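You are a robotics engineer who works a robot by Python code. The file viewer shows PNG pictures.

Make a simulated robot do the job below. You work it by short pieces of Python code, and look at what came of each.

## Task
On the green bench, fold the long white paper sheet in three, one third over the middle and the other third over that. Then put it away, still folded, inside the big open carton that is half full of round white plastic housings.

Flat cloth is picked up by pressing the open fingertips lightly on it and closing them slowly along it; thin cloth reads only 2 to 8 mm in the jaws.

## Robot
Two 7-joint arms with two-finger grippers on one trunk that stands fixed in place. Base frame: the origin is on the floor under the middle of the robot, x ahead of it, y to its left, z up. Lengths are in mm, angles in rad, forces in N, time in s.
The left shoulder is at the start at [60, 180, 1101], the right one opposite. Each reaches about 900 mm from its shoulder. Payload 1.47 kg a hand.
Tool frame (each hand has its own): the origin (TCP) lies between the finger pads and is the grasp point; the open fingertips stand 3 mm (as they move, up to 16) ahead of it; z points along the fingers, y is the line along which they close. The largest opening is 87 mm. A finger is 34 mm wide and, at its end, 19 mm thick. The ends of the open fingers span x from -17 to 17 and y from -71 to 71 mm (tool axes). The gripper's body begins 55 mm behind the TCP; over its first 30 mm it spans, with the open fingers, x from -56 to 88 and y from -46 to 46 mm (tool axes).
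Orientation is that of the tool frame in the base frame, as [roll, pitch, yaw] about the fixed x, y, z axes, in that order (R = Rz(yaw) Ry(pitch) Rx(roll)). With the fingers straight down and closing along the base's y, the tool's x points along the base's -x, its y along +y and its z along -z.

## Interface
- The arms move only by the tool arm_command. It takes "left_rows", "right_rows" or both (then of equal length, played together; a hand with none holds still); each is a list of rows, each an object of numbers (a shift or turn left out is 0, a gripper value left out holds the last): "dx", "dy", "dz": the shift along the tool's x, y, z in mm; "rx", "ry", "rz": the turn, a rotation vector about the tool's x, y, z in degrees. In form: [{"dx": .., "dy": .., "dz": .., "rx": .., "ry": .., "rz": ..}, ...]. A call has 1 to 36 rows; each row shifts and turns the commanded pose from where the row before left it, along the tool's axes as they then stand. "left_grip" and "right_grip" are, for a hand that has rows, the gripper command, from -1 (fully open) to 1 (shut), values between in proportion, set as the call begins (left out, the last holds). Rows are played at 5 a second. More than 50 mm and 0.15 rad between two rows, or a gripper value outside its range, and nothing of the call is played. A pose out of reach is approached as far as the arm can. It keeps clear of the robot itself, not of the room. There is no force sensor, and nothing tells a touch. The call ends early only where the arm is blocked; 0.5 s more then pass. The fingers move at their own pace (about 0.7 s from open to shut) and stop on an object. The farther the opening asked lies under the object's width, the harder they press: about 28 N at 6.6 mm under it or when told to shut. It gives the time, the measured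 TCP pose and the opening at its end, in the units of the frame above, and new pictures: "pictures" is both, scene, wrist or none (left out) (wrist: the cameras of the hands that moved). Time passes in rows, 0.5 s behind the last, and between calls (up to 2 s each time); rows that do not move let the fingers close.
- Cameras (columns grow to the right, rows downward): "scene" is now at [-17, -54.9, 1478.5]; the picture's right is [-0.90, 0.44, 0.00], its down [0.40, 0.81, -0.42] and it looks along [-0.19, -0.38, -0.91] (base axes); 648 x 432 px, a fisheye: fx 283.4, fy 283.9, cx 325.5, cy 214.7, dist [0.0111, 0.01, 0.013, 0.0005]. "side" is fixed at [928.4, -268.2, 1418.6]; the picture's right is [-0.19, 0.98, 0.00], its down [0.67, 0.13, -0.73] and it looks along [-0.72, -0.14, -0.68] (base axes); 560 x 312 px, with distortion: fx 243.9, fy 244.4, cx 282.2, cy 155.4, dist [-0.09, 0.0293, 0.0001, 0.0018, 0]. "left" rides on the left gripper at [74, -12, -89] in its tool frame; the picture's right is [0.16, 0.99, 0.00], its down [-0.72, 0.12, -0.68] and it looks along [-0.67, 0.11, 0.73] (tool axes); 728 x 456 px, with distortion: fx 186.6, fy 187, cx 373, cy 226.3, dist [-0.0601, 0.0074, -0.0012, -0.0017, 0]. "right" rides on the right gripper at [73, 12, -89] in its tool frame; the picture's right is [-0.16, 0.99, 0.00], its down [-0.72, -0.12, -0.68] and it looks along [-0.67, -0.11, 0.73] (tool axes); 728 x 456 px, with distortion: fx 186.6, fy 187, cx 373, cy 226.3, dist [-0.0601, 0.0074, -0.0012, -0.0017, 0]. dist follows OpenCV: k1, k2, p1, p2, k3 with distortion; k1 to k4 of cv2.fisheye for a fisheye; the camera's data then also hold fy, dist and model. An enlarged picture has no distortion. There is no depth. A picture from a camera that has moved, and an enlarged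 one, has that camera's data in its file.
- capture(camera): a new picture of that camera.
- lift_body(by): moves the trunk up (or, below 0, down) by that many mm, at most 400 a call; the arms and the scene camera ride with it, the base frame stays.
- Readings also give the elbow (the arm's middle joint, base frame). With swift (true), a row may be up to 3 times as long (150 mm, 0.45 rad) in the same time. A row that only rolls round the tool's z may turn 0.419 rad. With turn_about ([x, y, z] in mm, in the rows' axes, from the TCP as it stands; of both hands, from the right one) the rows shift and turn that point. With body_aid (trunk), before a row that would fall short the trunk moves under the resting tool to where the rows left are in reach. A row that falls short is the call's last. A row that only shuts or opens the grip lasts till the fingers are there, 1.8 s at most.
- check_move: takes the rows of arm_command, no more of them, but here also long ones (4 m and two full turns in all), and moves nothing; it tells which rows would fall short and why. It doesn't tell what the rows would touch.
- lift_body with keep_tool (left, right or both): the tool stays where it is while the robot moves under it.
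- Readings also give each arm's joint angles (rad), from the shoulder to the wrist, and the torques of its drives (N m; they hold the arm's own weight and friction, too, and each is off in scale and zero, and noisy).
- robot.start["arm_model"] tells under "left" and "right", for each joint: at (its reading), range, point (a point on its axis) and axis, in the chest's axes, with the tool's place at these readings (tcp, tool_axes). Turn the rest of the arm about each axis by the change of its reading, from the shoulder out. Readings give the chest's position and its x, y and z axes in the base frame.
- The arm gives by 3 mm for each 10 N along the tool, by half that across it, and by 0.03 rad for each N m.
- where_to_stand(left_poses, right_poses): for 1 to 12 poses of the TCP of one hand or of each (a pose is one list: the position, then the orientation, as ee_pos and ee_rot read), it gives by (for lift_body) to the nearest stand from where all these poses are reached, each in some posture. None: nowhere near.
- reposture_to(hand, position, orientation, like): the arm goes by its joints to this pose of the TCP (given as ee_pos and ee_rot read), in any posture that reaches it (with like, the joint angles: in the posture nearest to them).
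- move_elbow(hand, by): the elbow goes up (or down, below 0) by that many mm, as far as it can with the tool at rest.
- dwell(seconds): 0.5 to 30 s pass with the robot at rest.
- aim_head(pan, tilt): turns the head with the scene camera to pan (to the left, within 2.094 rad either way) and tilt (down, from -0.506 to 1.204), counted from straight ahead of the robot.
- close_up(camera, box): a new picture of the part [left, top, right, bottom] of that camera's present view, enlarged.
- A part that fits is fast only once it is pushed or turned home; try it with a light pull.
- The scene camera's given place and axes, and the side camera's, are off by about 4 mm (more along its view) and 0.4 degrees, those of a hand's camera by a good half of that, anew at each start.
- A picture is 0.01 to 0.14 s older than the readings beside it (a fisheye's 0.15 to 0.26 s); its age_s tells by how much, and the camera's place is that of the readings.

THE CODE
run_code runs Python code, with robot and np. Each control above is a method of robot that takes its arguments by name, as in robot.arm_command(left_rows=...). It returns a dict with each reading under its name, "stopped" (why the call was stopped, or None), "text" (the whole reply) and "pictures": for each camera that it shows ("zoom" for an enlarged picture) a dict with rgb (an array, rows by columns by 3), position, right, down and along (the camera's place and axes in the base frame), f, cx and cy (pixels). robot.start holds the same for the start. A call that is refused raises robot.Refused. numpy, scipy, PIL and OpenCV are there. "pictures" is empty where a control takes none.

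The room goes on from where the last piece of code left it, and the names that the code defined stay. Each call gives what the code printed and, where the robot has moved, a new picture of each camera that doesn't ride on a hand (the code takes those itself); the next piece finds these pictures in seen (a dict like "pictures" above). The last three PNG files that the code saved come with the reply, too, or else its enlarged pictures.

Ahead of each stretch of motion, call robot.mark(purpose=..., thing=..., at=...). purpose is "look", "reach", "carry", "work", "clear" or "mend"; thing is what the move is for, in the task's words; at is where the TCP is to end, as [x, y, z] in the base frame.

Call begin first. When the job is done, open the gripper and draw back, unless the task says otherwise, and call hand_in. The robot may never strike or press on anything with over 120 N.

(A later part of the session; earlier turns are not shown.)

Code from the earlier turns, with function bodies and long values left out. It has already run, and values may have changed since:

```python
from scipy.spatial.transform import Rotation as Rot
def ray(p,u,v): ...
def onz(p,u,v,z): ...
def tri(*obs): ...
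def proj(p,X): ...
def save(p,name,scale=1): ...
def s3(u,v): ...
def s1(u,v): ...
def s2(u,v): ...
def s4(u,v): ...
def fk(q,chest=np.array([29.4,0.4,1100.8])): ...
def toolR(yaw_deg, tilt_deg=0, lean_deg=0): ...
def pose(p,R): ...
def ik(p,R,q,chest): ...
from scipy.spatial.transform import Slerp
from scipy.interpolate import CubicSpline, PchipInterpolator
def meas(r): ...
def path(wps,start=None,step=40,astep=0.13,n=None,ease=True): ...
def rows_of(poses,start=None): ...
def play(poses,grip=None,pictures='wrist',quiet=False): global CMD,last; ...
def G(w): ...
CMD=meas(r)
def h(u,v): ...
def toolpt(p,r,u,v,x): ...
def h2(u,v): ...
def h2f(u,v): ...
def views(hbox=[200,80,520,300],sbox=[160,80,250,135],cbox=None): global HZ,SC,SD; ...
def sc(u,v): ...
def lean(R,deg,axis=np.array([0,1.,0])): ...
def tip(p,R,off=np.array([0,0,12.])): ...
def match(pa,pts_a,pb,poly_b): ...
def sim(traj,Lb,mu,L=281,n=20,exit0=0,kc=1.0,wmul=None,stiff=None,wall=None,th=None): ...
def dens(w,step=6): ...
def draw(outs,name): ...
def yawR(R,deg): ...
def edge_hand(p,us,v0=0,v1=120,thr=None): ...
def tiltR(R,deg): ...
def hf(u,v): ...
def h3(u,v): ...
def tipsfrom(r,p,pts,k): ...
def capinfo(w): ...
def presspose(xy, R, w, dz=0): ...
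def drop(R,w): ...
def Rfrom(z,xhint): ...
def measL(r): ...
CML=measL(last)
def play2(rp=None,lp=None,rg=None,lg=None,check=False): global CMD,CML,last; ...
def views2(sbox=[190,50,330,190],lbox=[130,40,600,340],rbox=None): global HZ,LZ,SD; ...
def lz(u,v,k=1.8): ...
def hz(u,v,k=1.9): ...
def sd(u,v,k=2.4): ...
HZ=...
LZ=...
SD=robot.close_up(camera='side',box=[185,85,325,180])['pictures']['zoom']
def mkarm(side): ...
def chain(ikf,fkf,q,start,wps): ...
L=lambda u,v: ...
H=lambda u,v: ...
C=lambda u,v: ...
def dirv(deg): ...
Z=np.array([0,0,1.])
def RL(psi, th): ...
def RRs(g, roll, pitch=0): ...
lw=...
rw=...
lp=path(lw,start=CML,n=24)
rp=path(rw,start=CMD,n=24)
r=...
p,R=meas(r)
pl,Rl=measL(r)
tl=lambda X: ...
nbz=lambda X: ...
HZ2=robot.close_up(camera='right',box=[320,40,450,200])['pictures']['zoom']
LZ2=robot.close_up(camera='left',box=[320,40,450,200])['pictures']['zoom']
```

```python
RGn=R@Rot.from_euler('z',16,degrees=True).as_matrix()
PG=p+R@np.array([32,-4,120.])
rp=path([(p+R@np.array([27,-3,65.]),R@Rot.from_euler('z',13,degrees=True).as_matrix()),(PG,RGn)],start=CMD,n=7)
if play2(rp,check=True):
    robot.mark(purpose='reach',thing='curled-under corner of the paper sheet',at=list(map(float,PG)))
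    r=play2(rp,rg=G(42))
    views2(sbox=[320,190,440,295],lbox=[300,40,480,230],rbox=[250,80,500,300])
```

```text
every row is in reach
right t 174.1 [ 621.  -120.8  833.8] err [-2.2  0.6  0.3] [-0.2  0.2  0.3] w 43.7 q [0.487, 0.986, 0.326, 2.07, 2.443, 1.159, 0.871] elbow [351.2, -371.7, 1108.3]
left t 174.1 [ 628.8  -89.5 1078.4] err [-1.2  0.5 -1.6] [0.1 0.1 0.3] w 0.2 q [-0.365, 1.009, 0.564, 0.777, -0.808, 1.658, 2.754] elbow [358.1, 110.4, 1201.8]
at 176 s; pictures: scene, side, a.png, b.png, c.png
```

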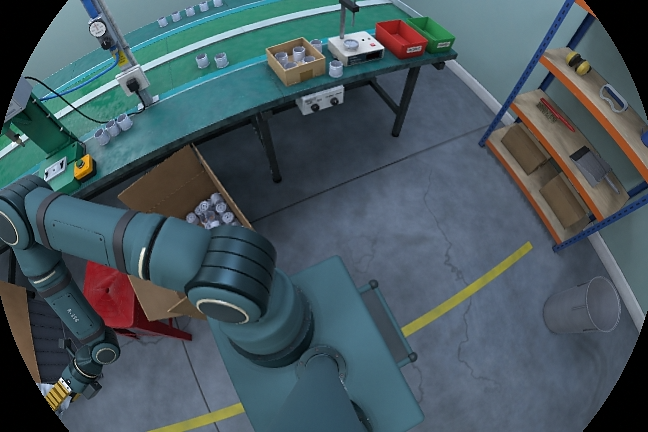

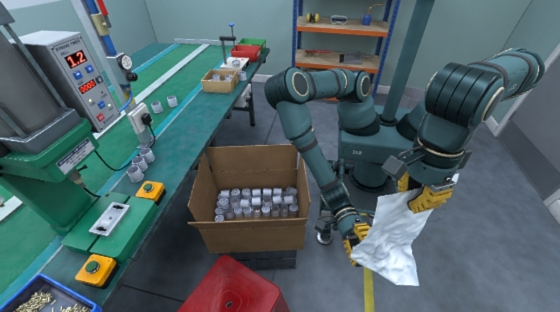

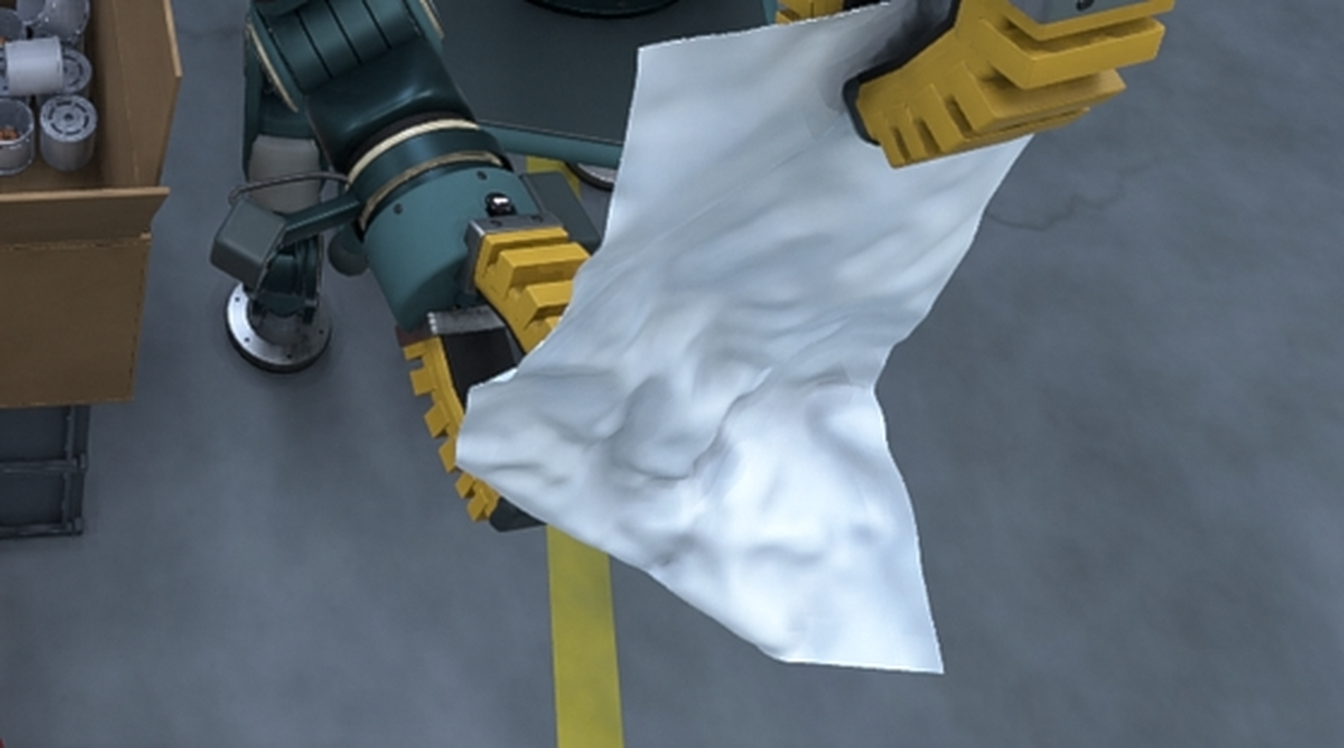

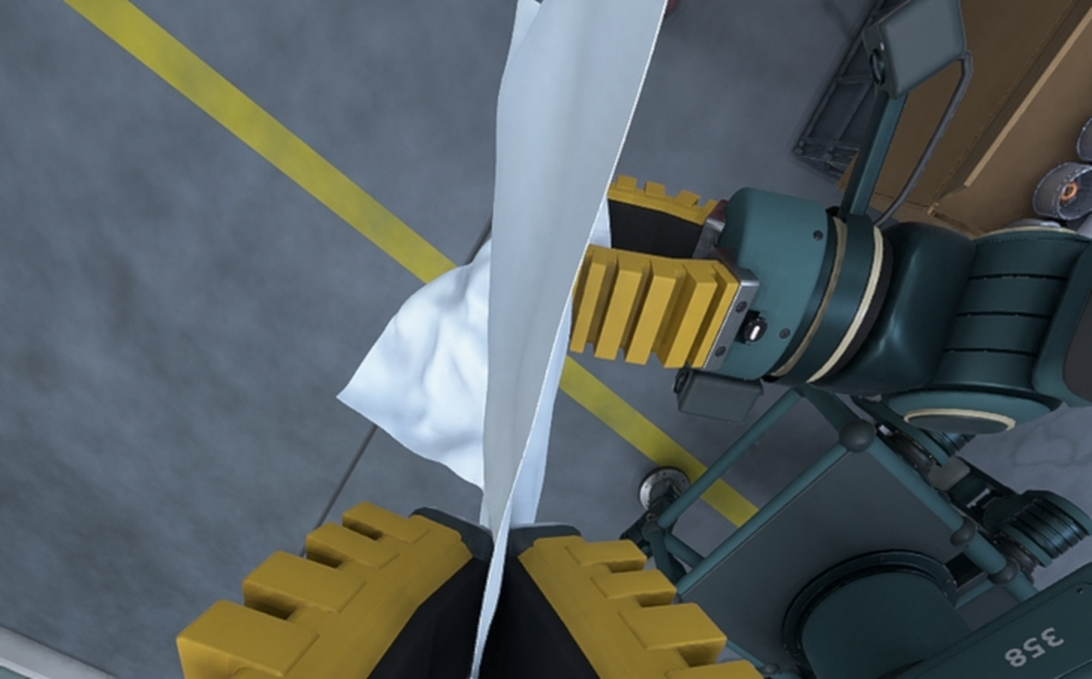

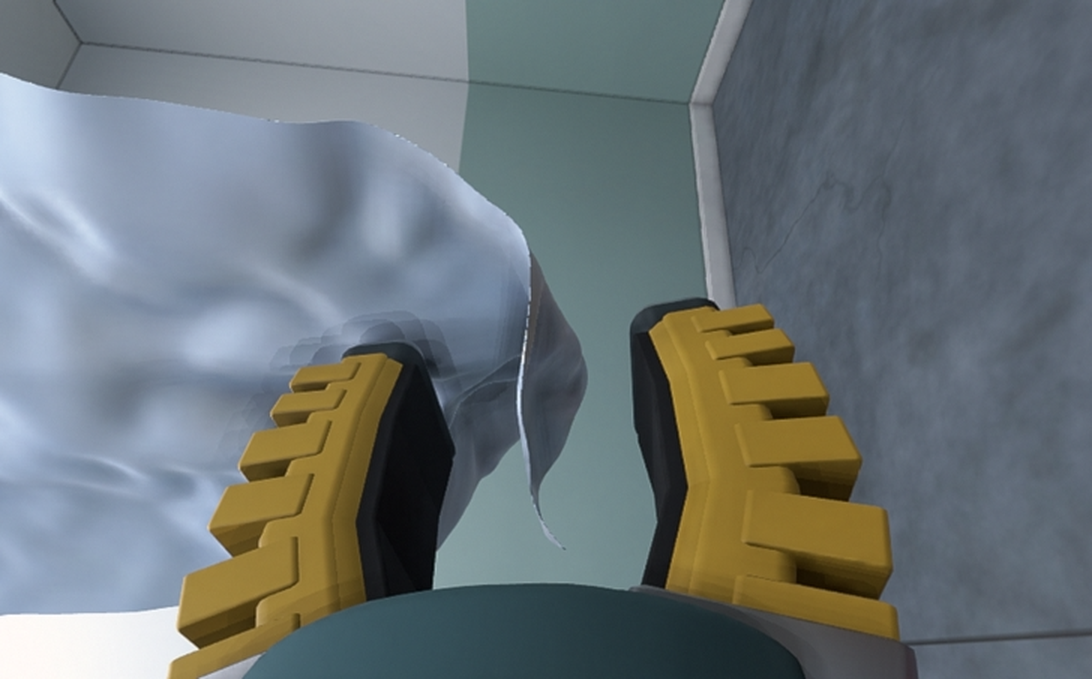

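```python
print(toolpt(HZ,r,565/1.5,549/1.5,-19),toolpt(HZ,r,528/1.5,250/1.5,35))
robot.mark(purpose='mend',thing='paper sheet: bend the curled corner out',at=[562,-115,806])
r=play2([(CMD[0]+CMD[1]@np.array([0,0,5.]),CMD[1])]*4,rg=1)
def frameN(psi): return np.stack([dirv(psi),dirv(psi+90),Z],1)   # n, -b, z
F0=frameN(25)
p0=F0.T@(CMD[0]-CML[0]);R0=F0.T@CMD[1]
e1=np.array([.97,0,.243]);e2=np.array([0,1.,0]);e3=np.cross(e1,e2)
R1=np.stack([[0,0,1.],[1.,0,0],[0,1.,0]],1)@np.stack([e1,e2,e3],1).T
NBt=np.array([-19,0,-21.])
p1=np.array([8,-84,-296.])-R1@NBt
def screw(p0,R0,p1,R1,t):
    rv=Rot.from_matrix(R1@R0.T).as_rotvec();a=rv/np.linalg.norm(rv);Rf=R1@R0.T
    d=p1-Rf@p0;h=d@a;c=np.linalg.lstsq(np.eye(3)-Rf,d-h*a,rcond=None)[0]
    Rt=Rot.from_rotvec(rv*t).as_matrix();return Rt@(p0-c)+c+h*a*t,Rt@R0
print('angle',np.degrees(Rot.from_matrix(R1@R0.T).magnitude()),Rot.from_matrix(R1@R0.T).as_rotvec().round(2))
N=18;w=np.ones(N);w[0]=w[-1]=.5;T=np.cumsum(w)/w.sum()
rp=[];lp=[]
for t in T:
    psi=25-95*t;pl_=CML[0]+np.array([-10,-20,10.])*t;F=frameN(psi)
    q,Rq=screw(p0,R0,p1,R1,t);rp.append((pl_+F@q,F@Rq));lp.append((pl_,RL(psi,85+5*t)))
    tp=q+Rq@np.array([0,0,13.]);print(tp.round(),np.linalg.norm(tp-[0,-17,-13]).round(),rp[-1][0].round(),rp[-1][1][:,2].round(2))
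play2(rp,lp,check=True)
save(robot.close_up(camera='right',box=[250,80,500,300])['pictures']['zoom'],'c.png',1.5)
```

```text
[-19.    3.9 -17. ] [35.   4.9  6.2]
right t 176.7 [ 625.4 -118.2  831.6] err [-2.3  1.1 -1.9] [0.2 0.1 0.3] w 0.0 q [0.483, 0.995, 0.33, 2.056, 2.447, 1.154, 0.878] elbow [352.5, -371.0, 1106.3]
left t 176.7 [ 628.7  -89.6 1078.5] err [-1.3  0.4 -1.5] [0.1 0.1 0.3] w 0.2 q [-0.365, 1.009, 0.564, 0.777, -0.808, 1.658, 2.754] elbow [358.1, 110.4, 1201.8]
angle 105.43546196395761 [-0.84 -1.16  1.15]
[  -2.  -26. -248.] 235.0 [ 626. -121.  832.] [0.91 0.41 0.03]
[  -3.  -27. -250.] 237.0 [ 622. -124.  830.] [0.92 0.39 0.1 ]
[  -4.  -29. -252.] 239.0 [ 618. -127.  828.] [0.92 0.36 0.16]
[  -5.  -30. -254.] 241.0 [ 614. -129.  826.] [0.92 0.34 0.21]
[  -6.  -32. -256.] 243.0 [ 610. -131.  824.] [0.91 0.33 0.26]
[  -6.  -34. -258.] 245.0 [ 606. -133.  822.] [0.9  0.32 0.3 ]
[  -6.  -35. -259.] 247.0 [ 602. -135.  820.] [0.89 0.31 0.34]
[  -5.  -37. -261.] 249.0 [ 598. -137.  818.] [0.88 0.3  0.37]
[  -5.  -39. -263.] 251.0 [ 594. -139.  817.] [0.87 0.3  0.39]
[  -4.  -42. -264.] 253.0 [ 590. -140.  816.] [0.86 0.31 0.4 ]
[  -3.  -44. -266.] 254.0 [ 586. -141.  815.] [0.86 0.31 0.4 ]
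[  -2.  -46. -267.] 255.0 [ 582. -142.  815.] [0.86 0.32 0.4 ]
[  -1.  -48. -268.] 257.0 [ 577. -142.  815.] [0.86 0.33 0.39]
[   1.  -50. -268.] 257.0 [ 573. -143.  815.] [0.87 0.33 0.37]
[   3.  -51. -269.] 258.0 [ 569. -143.  815.] [0.88 0.34 0.34]
[   5.  -53. -269.] 259.0 [ 565. -142.  816.] [0.89 0.34 0.31]
[   7.  -55. -269.] 259.0 [ 561. -141.  817.] [0.9  0.33 0.27]
[   8.  -56. -269.] 259.0 [ 559. -141.  818.] [0.91 0.33 0.24]
every row is in reach
at 177 s; pictures: scene, side, c.png
```

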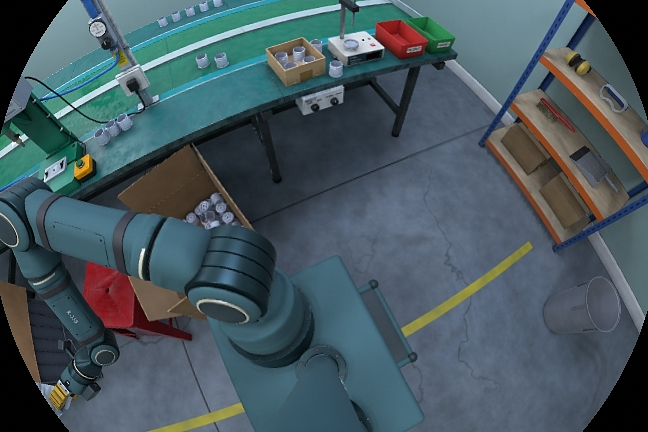

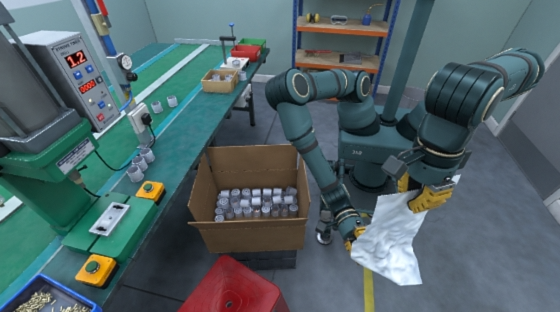

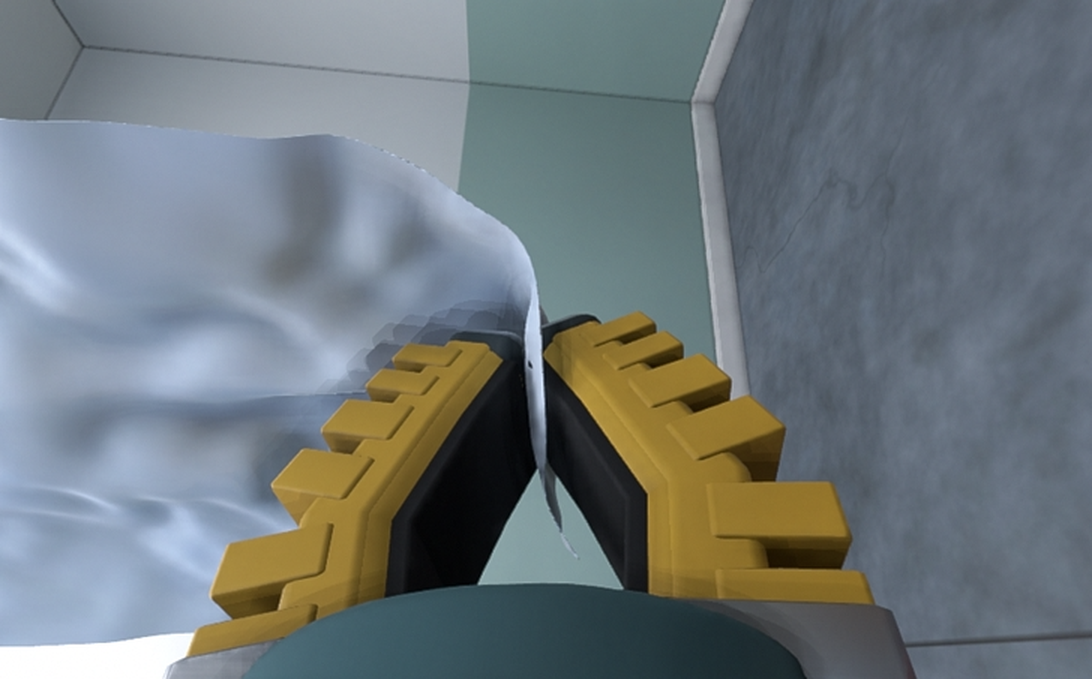

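```python
r=play2(rp,lp)
views2(sbox=[320,160,470,290],lbox=[200,0,520,260],rbox=[170,0,570,300])
```

```text
right t 183.3 [ 556.8 -139.4  817.1] err [-1.8  1.5 -0.4] [-0.1  0.1  0. ] w 0.0 q [0.436, 1.114, 0.127, 2.162, 2.339, 1.693, -0.504] elbow [370.9, -352.8, 1072.3]
left t 183.3 [ 619.7 -110.3 1088.4] err [-0.3 -0.3 -1.6] [-0.2  0.2  0.3] w 0.2 q [-0.365, 1.112, 0.785, 0.625, -0.934, 1.806, 1.117] elbow [364.3, 92.3, 1183.4]
at 185 s; pictures: scene, side, a.png, b.png, c.png
```

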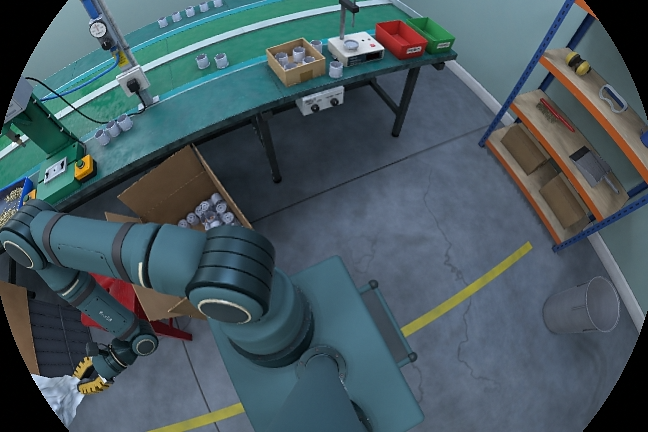

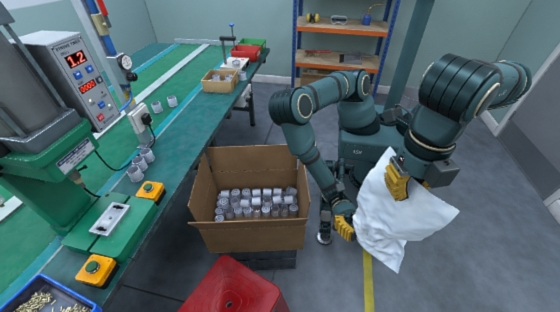

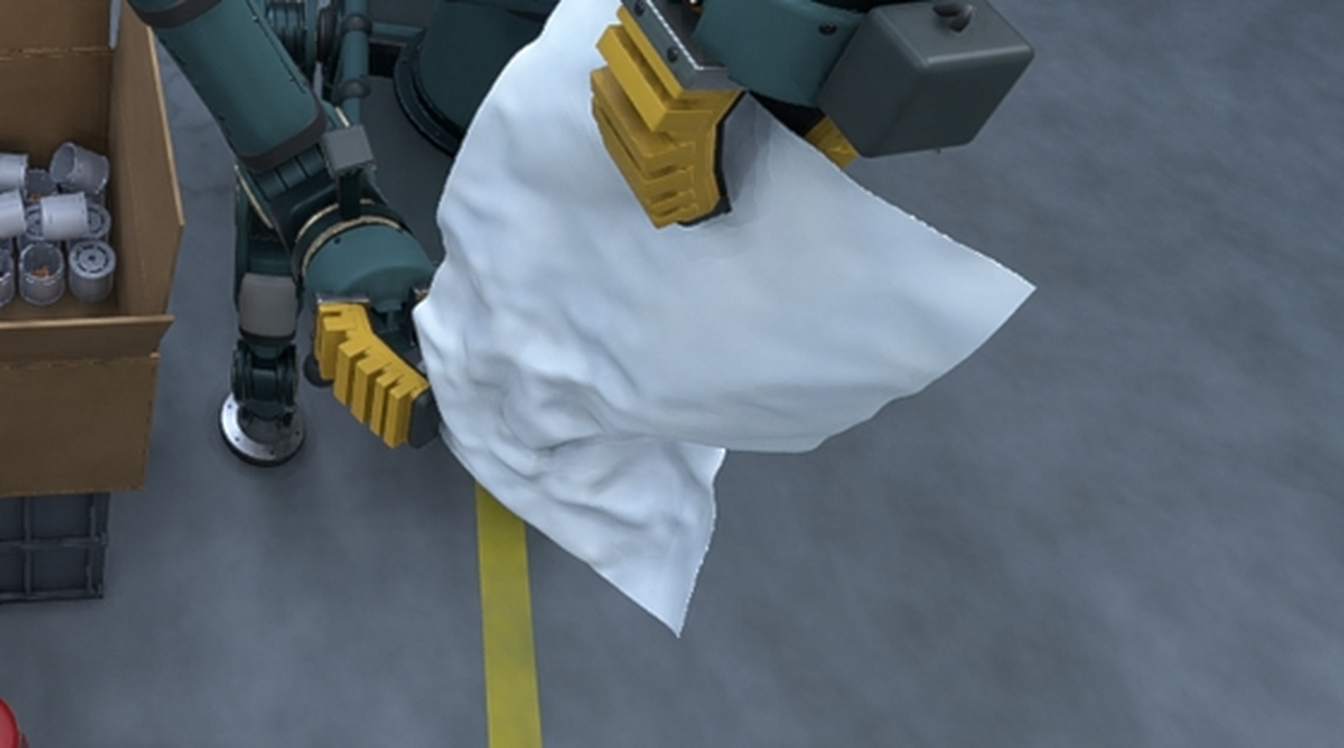

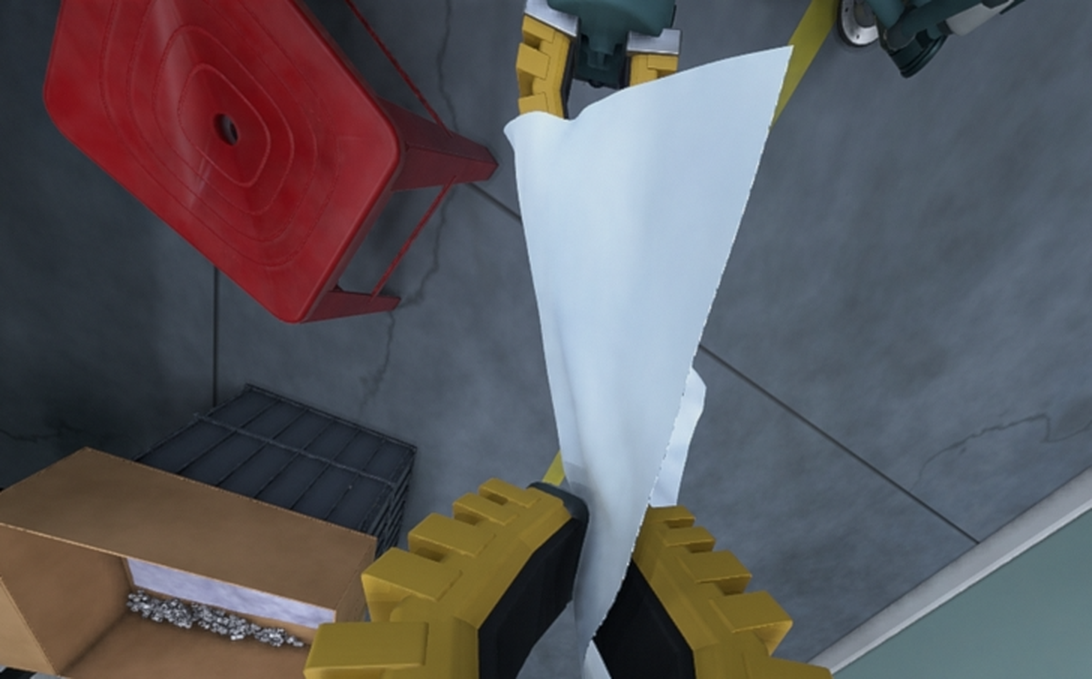

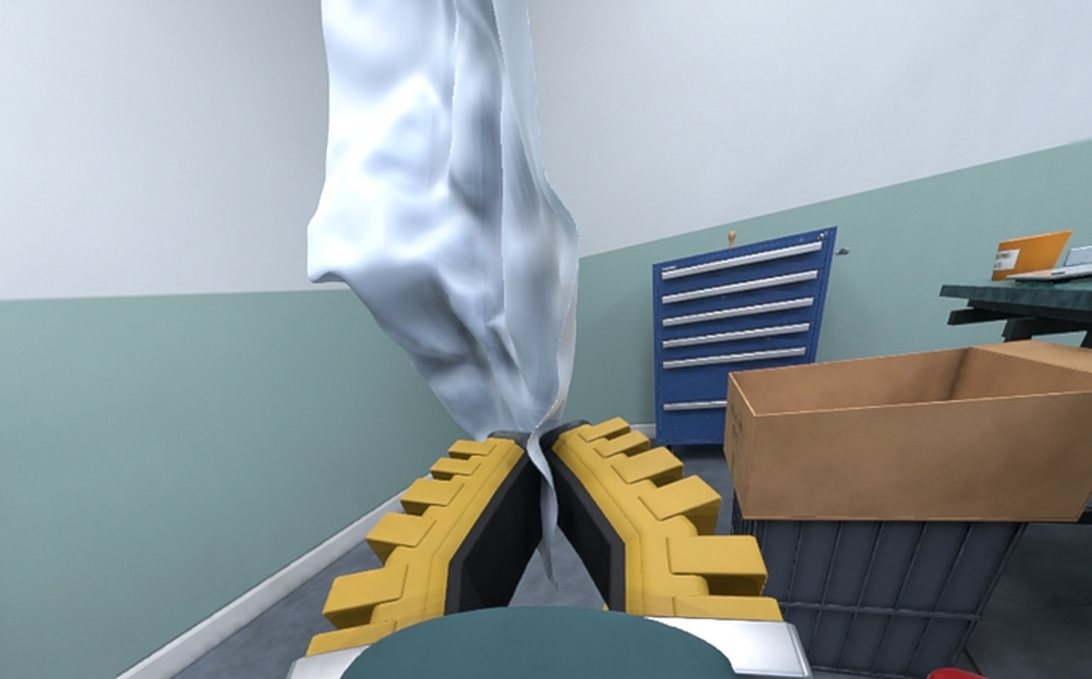

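```python
p,R=meas(r);pl,Rl=measL(r);psi=-70
nbz=lambda X:np.array([(X-pl)@dirv(psi),(X-pl)@dirv(psi-90),X[2]-pl[2]]).round()
for nm,obs in [('kink',[sd(724,450),H(308,275)]),('NF',[sd(680,636),H(480,438)]),('bend',[sd(414,312),H(578,232)]),('bendL',[L(505,127),H(578,232)]),('A1',[sd(1036,288)])][:4]:
    X,e=tri(*obs);print(nm,X,e,'nbz',nbz(X),'H',(proj(HZ,X)*1.5).round(),'sd',(proj(SD,X)*2.4).round(),'L',(proj(LZ,X)*1.5).round())
HF=robot.capture(camera='right')['pictures']['right'];save(HF,'e.png',1.8)
SC=robot.close_up(camera='scene',box=[20,330,130,432])['pictures']['zoom'];save(SC,'d.png',1.5)
```

```text
kink [601.1 -30.4 894.5] [4.2, 4.2] nbz [ -81.  -10. -194.] H [[319. 281.]] sd [[730. 442.]] L [[707. 402.]]
NF [655.3 -41.3 810.3] [10.5, 10.5] nbz [ -53.  -57. -278.] H [[464. 433.]] sd [[658. 647.]] L [[631. 418.]]
bend [ 553.7 -158.7  881.9] [1.4, 1.4] nbz [  23.   79. -207.] H [[571. 230.]] sd [[411. 313.]] L [[561. 168.]]
bendL [ 550.9 -174.8  882. ] [13.4, 13.4] nbz [  37.   87. -206.] H [[650. 205.]] sd [[376. 302.]] L [[534. 137.]]
at 188 s; pictures: e.png, d.png
```

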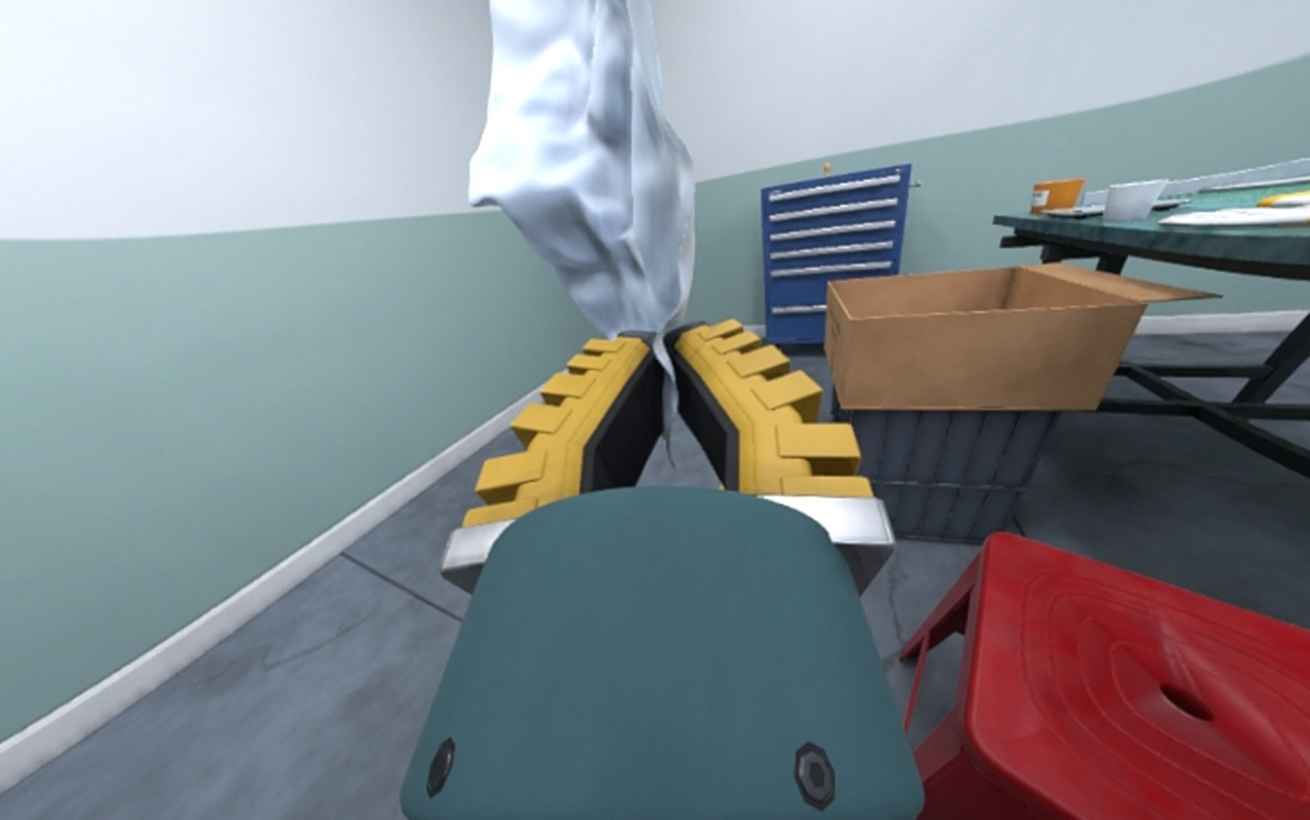

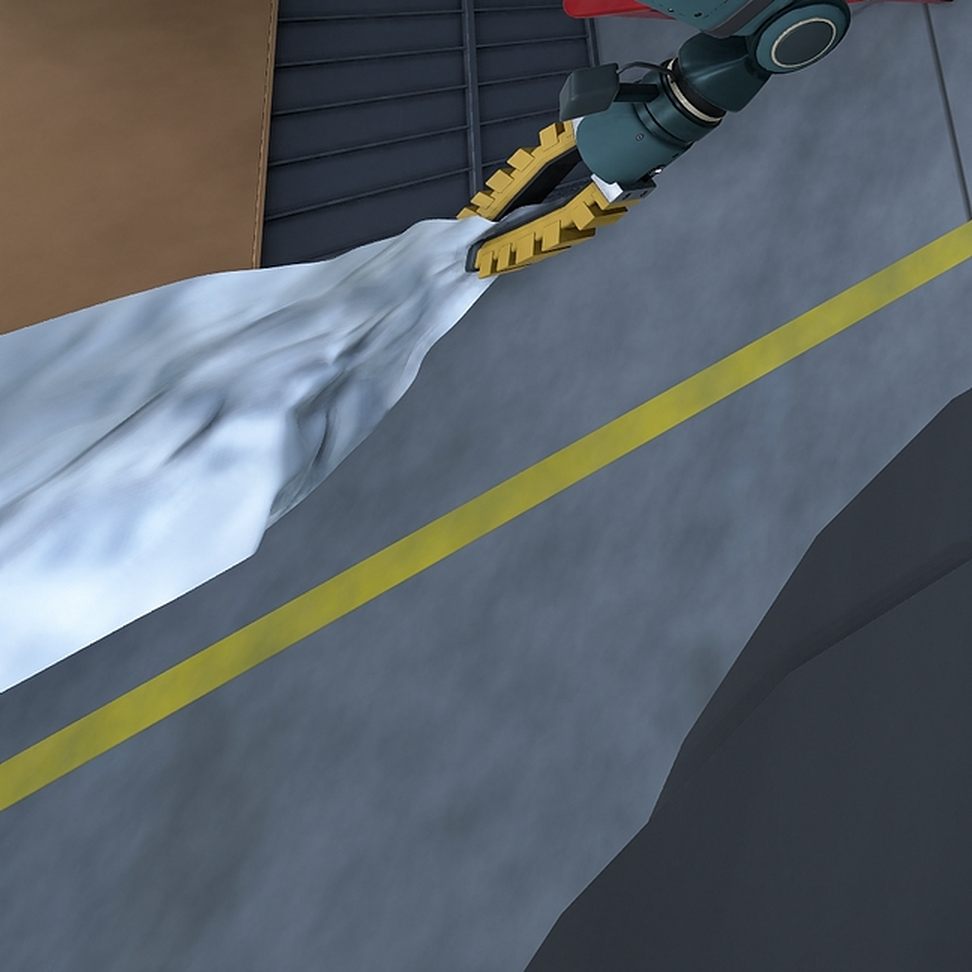

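```python
d=frameN(-70)@np.array([0,-.17,-.985])
Rn=Rot.from_rotvec(frameN(-70)@np.array([-0.84,-1.16,1.15])/1.84*np.radians(10)).as_matrix()@CMD[1]
tp=CMD[0]+CMD[1]@np.array([0,0,13.])+15*d
rp=path([(tp-Rn@np.array([0,0,13.]),Rn)],start=CMD,n=6)
r=play2(rp)
views2(sbox=[320,140,480,290],lbox=[200,0,520,260],rbox=[170,0,570,300])
```

```text
right t 191.6 [ 556.1 -144.1  805.5] err [-0.6 -0.8  1.6] [ 0.2 -0.2  0.1] w 0.0 q [0.412, 1.07, 0.045, 2.142, 2.246, 1.58, -0.494] elbow [369.0, -351.9, 1086.3]
left t 191.6 [ 619.1 -110.8 1086.3] err [-0.9 -0.8 -3.7] [-0.2  0.3  0.4] w 0.2 q [-0.361, 1.112, 0.785, 0.63, -0.932, 1.803, 1.122] elbow [367.0, 92.7, 1180.6]
at 193 s; pictures: scene, side, a.png, b.png, c.png
```

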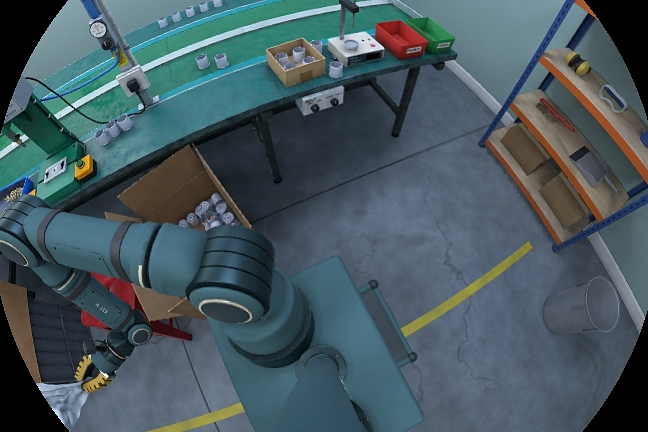

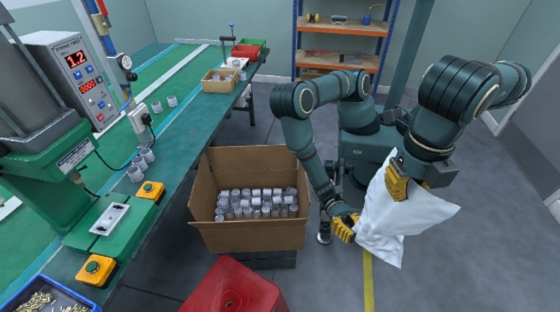

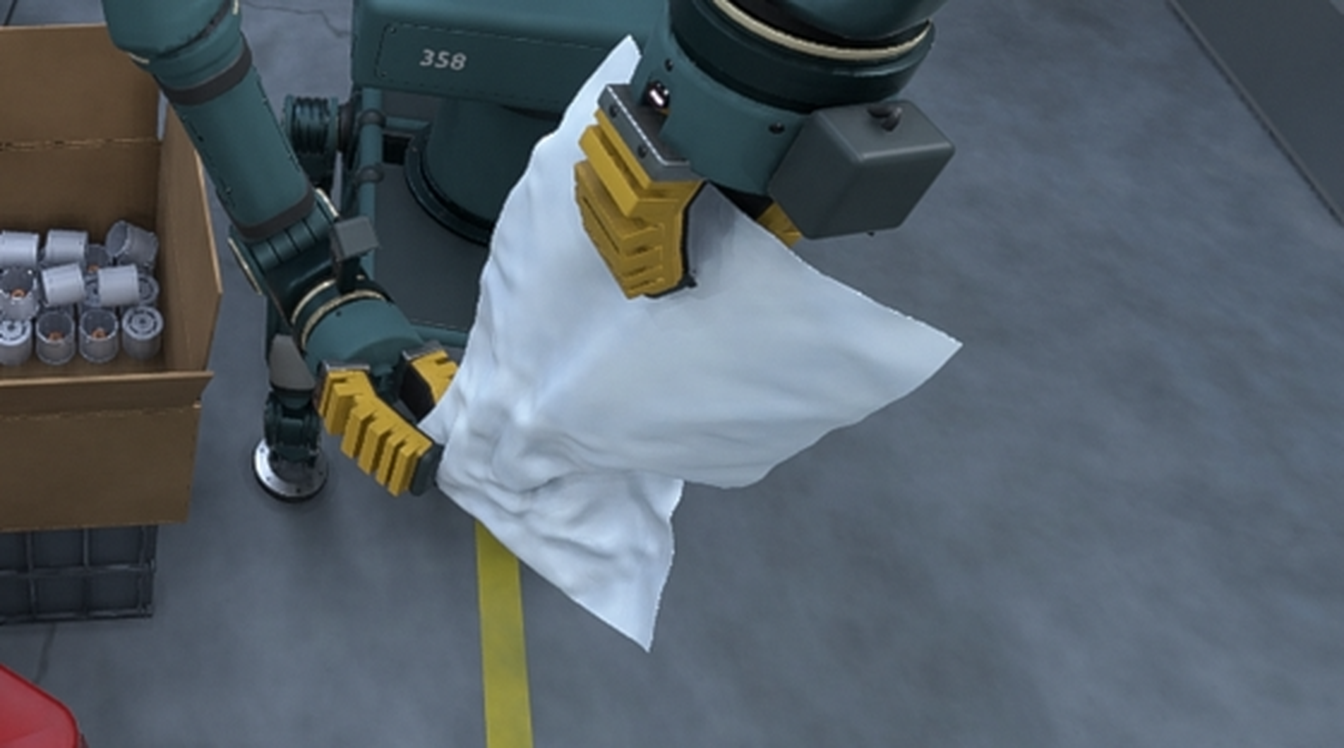

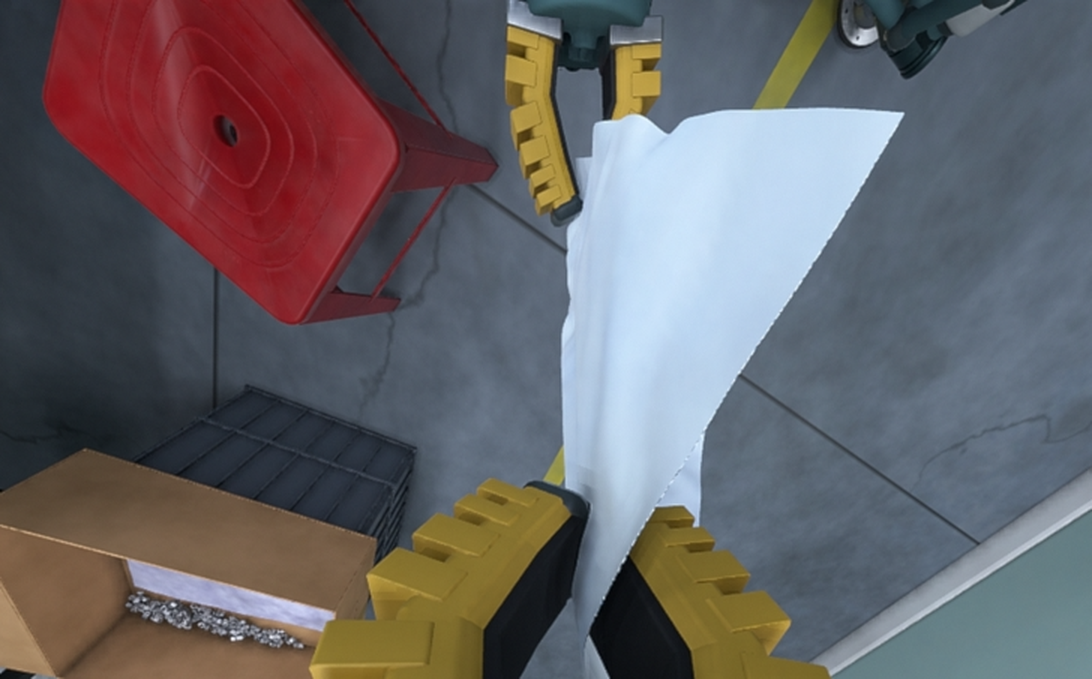

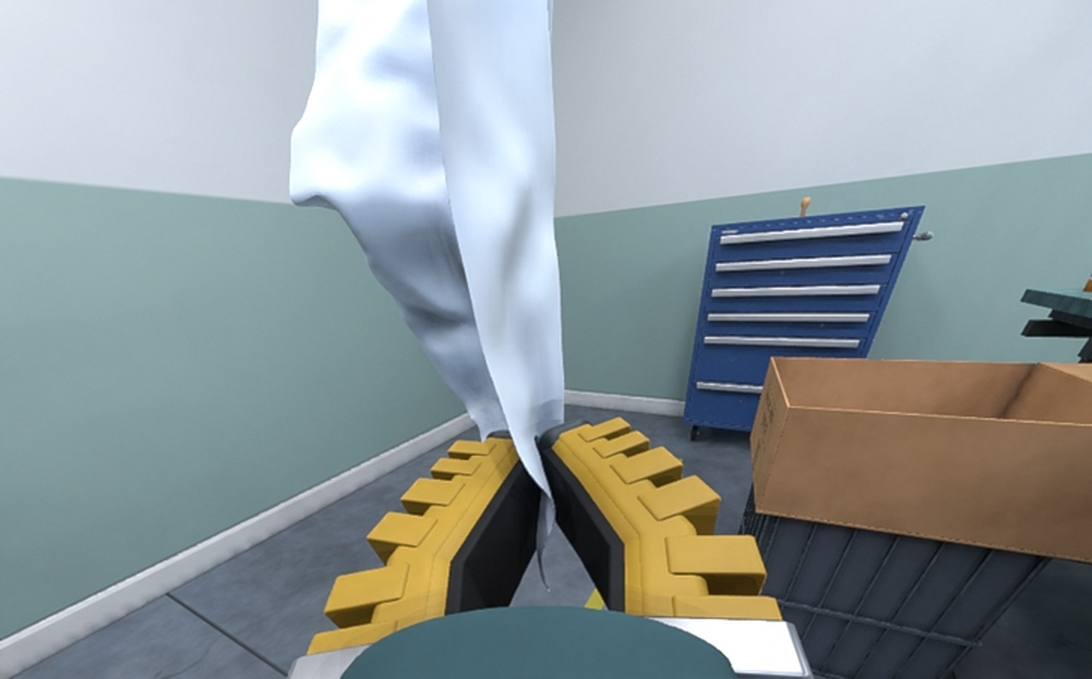

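```python
F=frameN(-70)
Rn=Rot.from_rotvec(F@np.array([0,-1.,0])*np.radians(35)).as_matrix()@CMD[1]
tp=CMD[0]+CMD[1]@np.array([0,0,13.])+F@np.array([28,3,20.])
rp=path([(tp-Rn@np.array([0,0,13.]),Rn)],start=CMD,n=6)
print((F.T@Rn).round(2))
r=play2(rp)
views2(sbox=[320,140,480,290],lbox=[200,0,520,260],rbox=[170,0,570,300])
```

```text
[[-0.63  0.75 -0.2 ]
 [-0.17  0.11  0.98]
 [ 0.76  0.65  0.06]]
right t 196.6 [ 567.6 -169.6  825.9] err [-1.8 -0.1  0.7] [0.2 0.  0.2] w 0.0 q [0.3, 0.932, -0.12, 2.145, 2.22, 1.48, -0.897] elbow [358.5, -335.0, 1140.4]
left t 196.6 [ 620.6 -110.  1088.3] err [ 0.6  0.  -1.7] [-0.2  0.2  0.4] w 0.2 q [-0.365, 1.112, 0.784, 0.623, -0.934, 1.806, 1.119] elbow [367.0, 91.0, 1180.5]
at 198 s; pictures: scene, side, a.png, b.png, c.png
```

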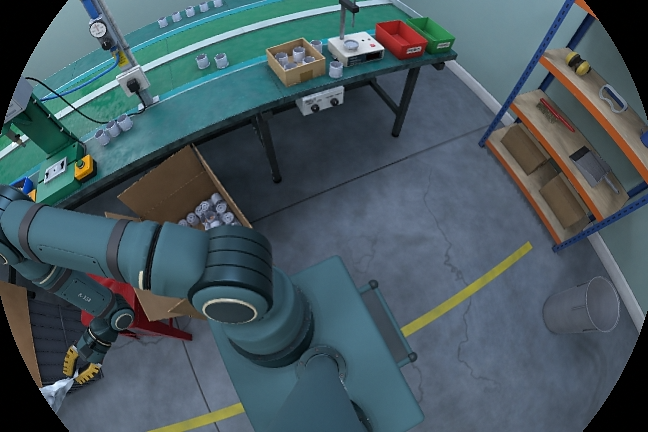

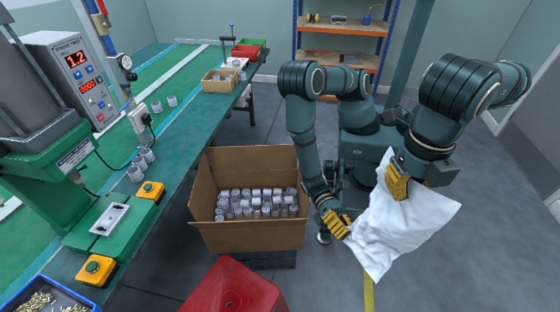

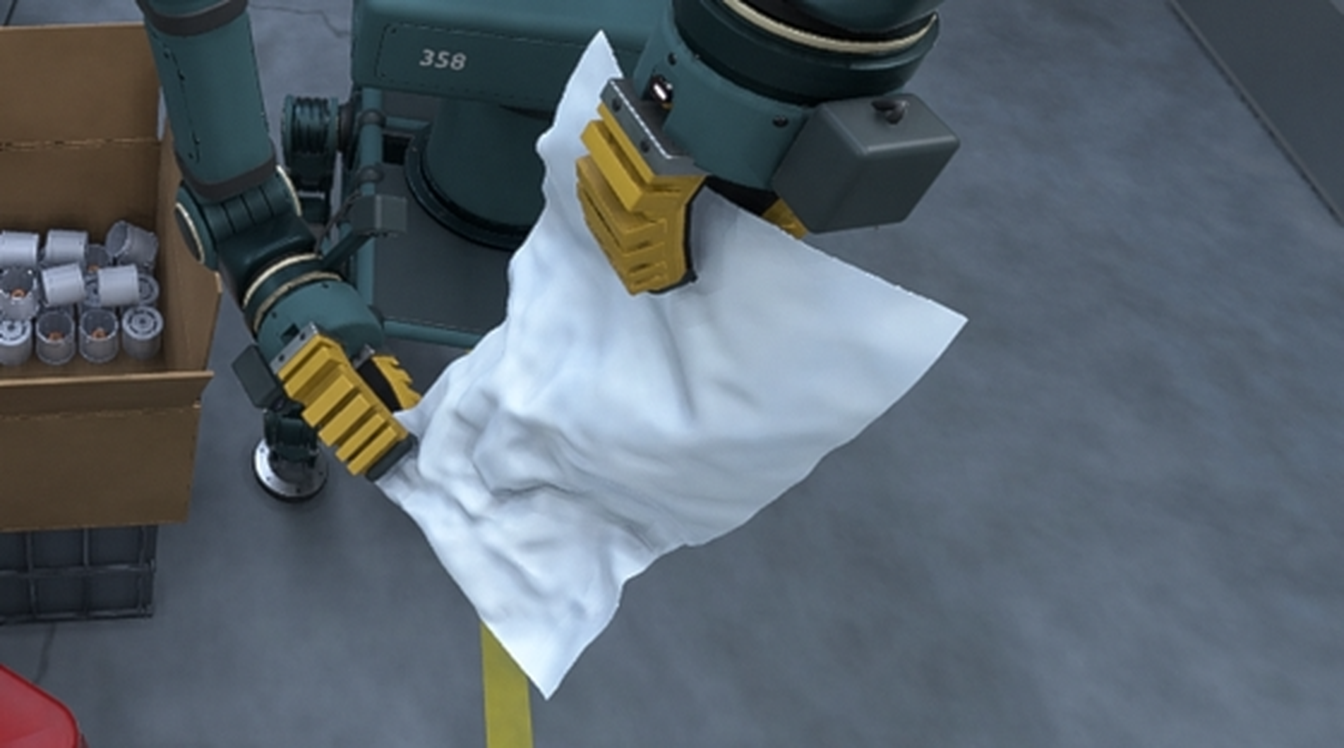

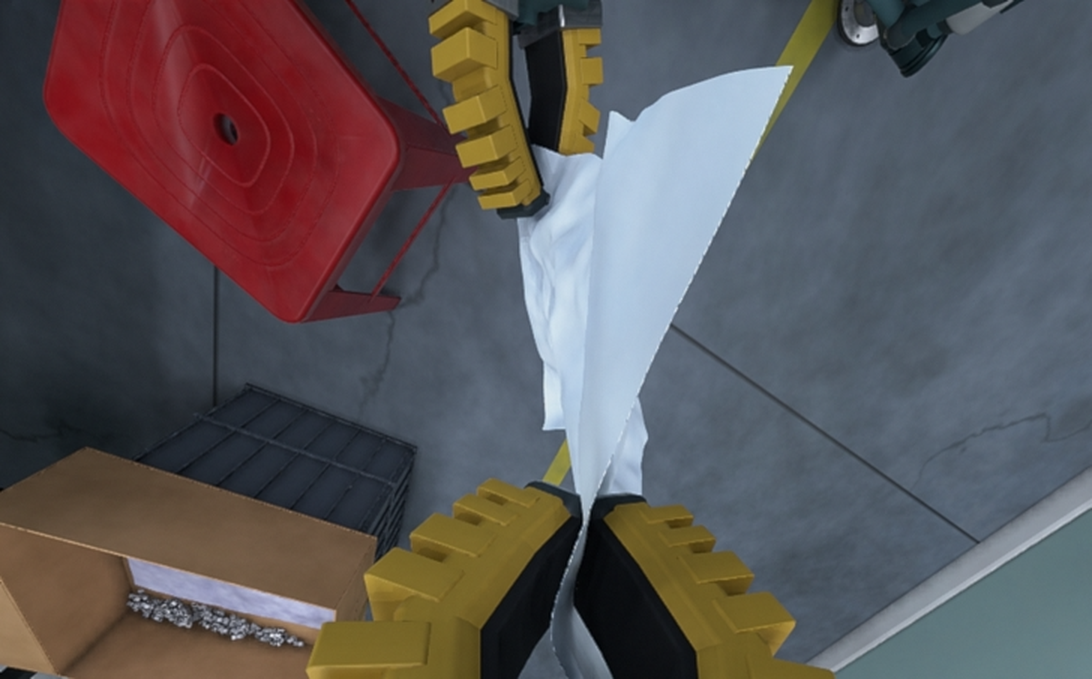

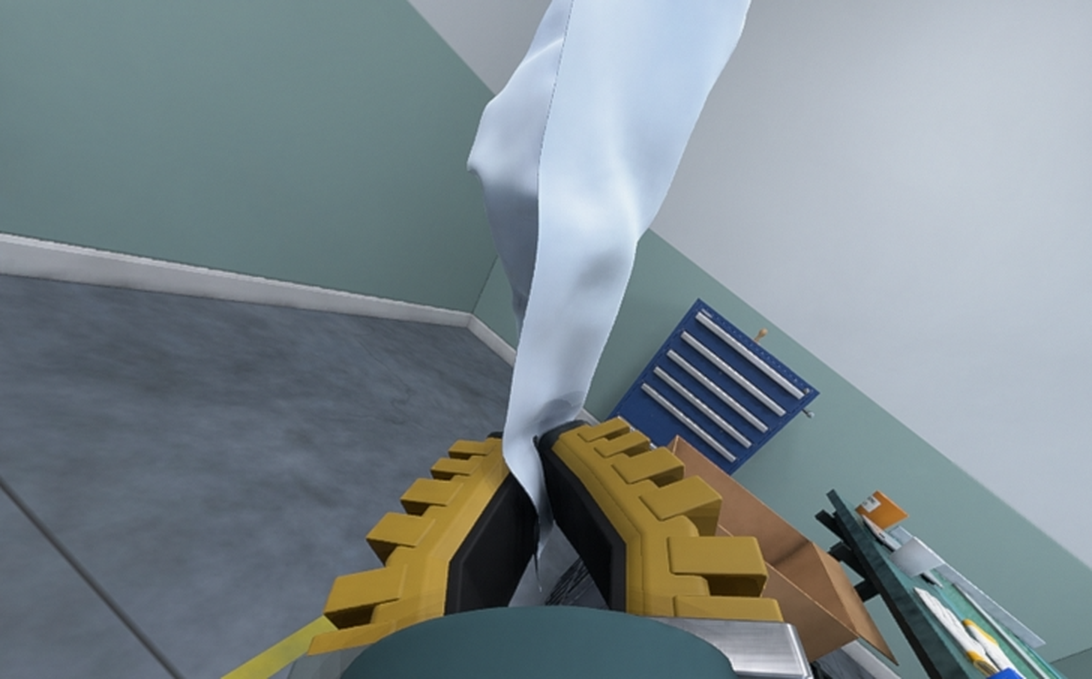

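```python
F=frameN(-70);Rc=F.T@CMD[1];tc=F.T@(CMD[0]+CMD[1]@np.array([0,0,13.])-CML[0]);print(tc)
L0=CML[0].copy()
def vf(phi,n,z,b,Lp):
    Rq=F@Rot.from_rotvec(np.array([0,-1.,0])*np.radians(phi-35)).as_matrix()@Rc
    return (Lp+F@np.array([n,b,z])-Rq@np.array([0,0,13.]),Rq)
Ls=[L0+np.array([4,0,-30.]),L0+np.array([8,0,-65.]),L0+np.array([10,0,-85.]),L0+np.array([12,0,-105.])]
rw=[vf(65,62,-230,-56,Ls[0]),vf(100,76,-184,-56,Ls[1]),vf(128,68,-150,-56,Ls[2]),vf(152,50,-125,-56,Ls[3])]
lw=[(x,CML[1]) for x in Ls]
play2(rw,lw,check=True)
def path2(rw,lw,ns):
    # both hands through matching waypoints, ns rows a leg
    out=[]
    T=np.r_[0,np.cumsum(ns)].astype(float);N=int(T[-1])+1;w=np.ones(N);w[0]=w[-1]=.5;t=np.clip(np.cumsum(w)/w.sum()*T[-1],0,T[-1])
    for st,wp in ((CMD,rw),(CML,lw)):
        P=np.array([st[0]]+[np.array(x[0],float) for x in wp]);Rs=Rot.from_matrix([st[1]]+[x[1] for x in wp])
        sp=PchipInterpolator(T,P) if len(P)>2 else (lambda t,P=P:P[0]+np.outer(t/T[-1],P[1]-P[0]))
        out.append(list(zip(sp(t),Slerp(T,Rs)(t).as_matrix())))
    return out
rp,lp=path2(rw[:2],lw[:2],[5,5])
robot.mark(purpose='work',thing='paper sheet: first fold',at=list(map(float,rw[-1][0])))
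r=play2(rp,lp)
views2(sbox=[310,160,470,300],lbox=[200,0,520,260],rbox=[170,0,570,300])
```

```text
[  36.          -55.18689383 -264.08392397]
every row is in reach
right t 203.2 [ 587.  -206.7  842.4] err [-3.  -0.1 -0.6] [0.4 0.2 0.3] w 0.0 q [0.049, 0.817, -0.408, 2.154, 2.316, 1.319, -1.773] elbow [350.5, -283.0, 1202.3]
left t 203.2 [ 629.1 -110.  1023.3] err [ 1.1  0.  -1.7] [-0.1  0.2  0.4] w 0.2 q [-0.278, 1.126, 0.761, 0.81, -0.92, 1.649, 1.178] elbow [378.0, 113.4, 1167.1]
at 205 s; pictures: scene, side, a.png, b.png, c.png
```

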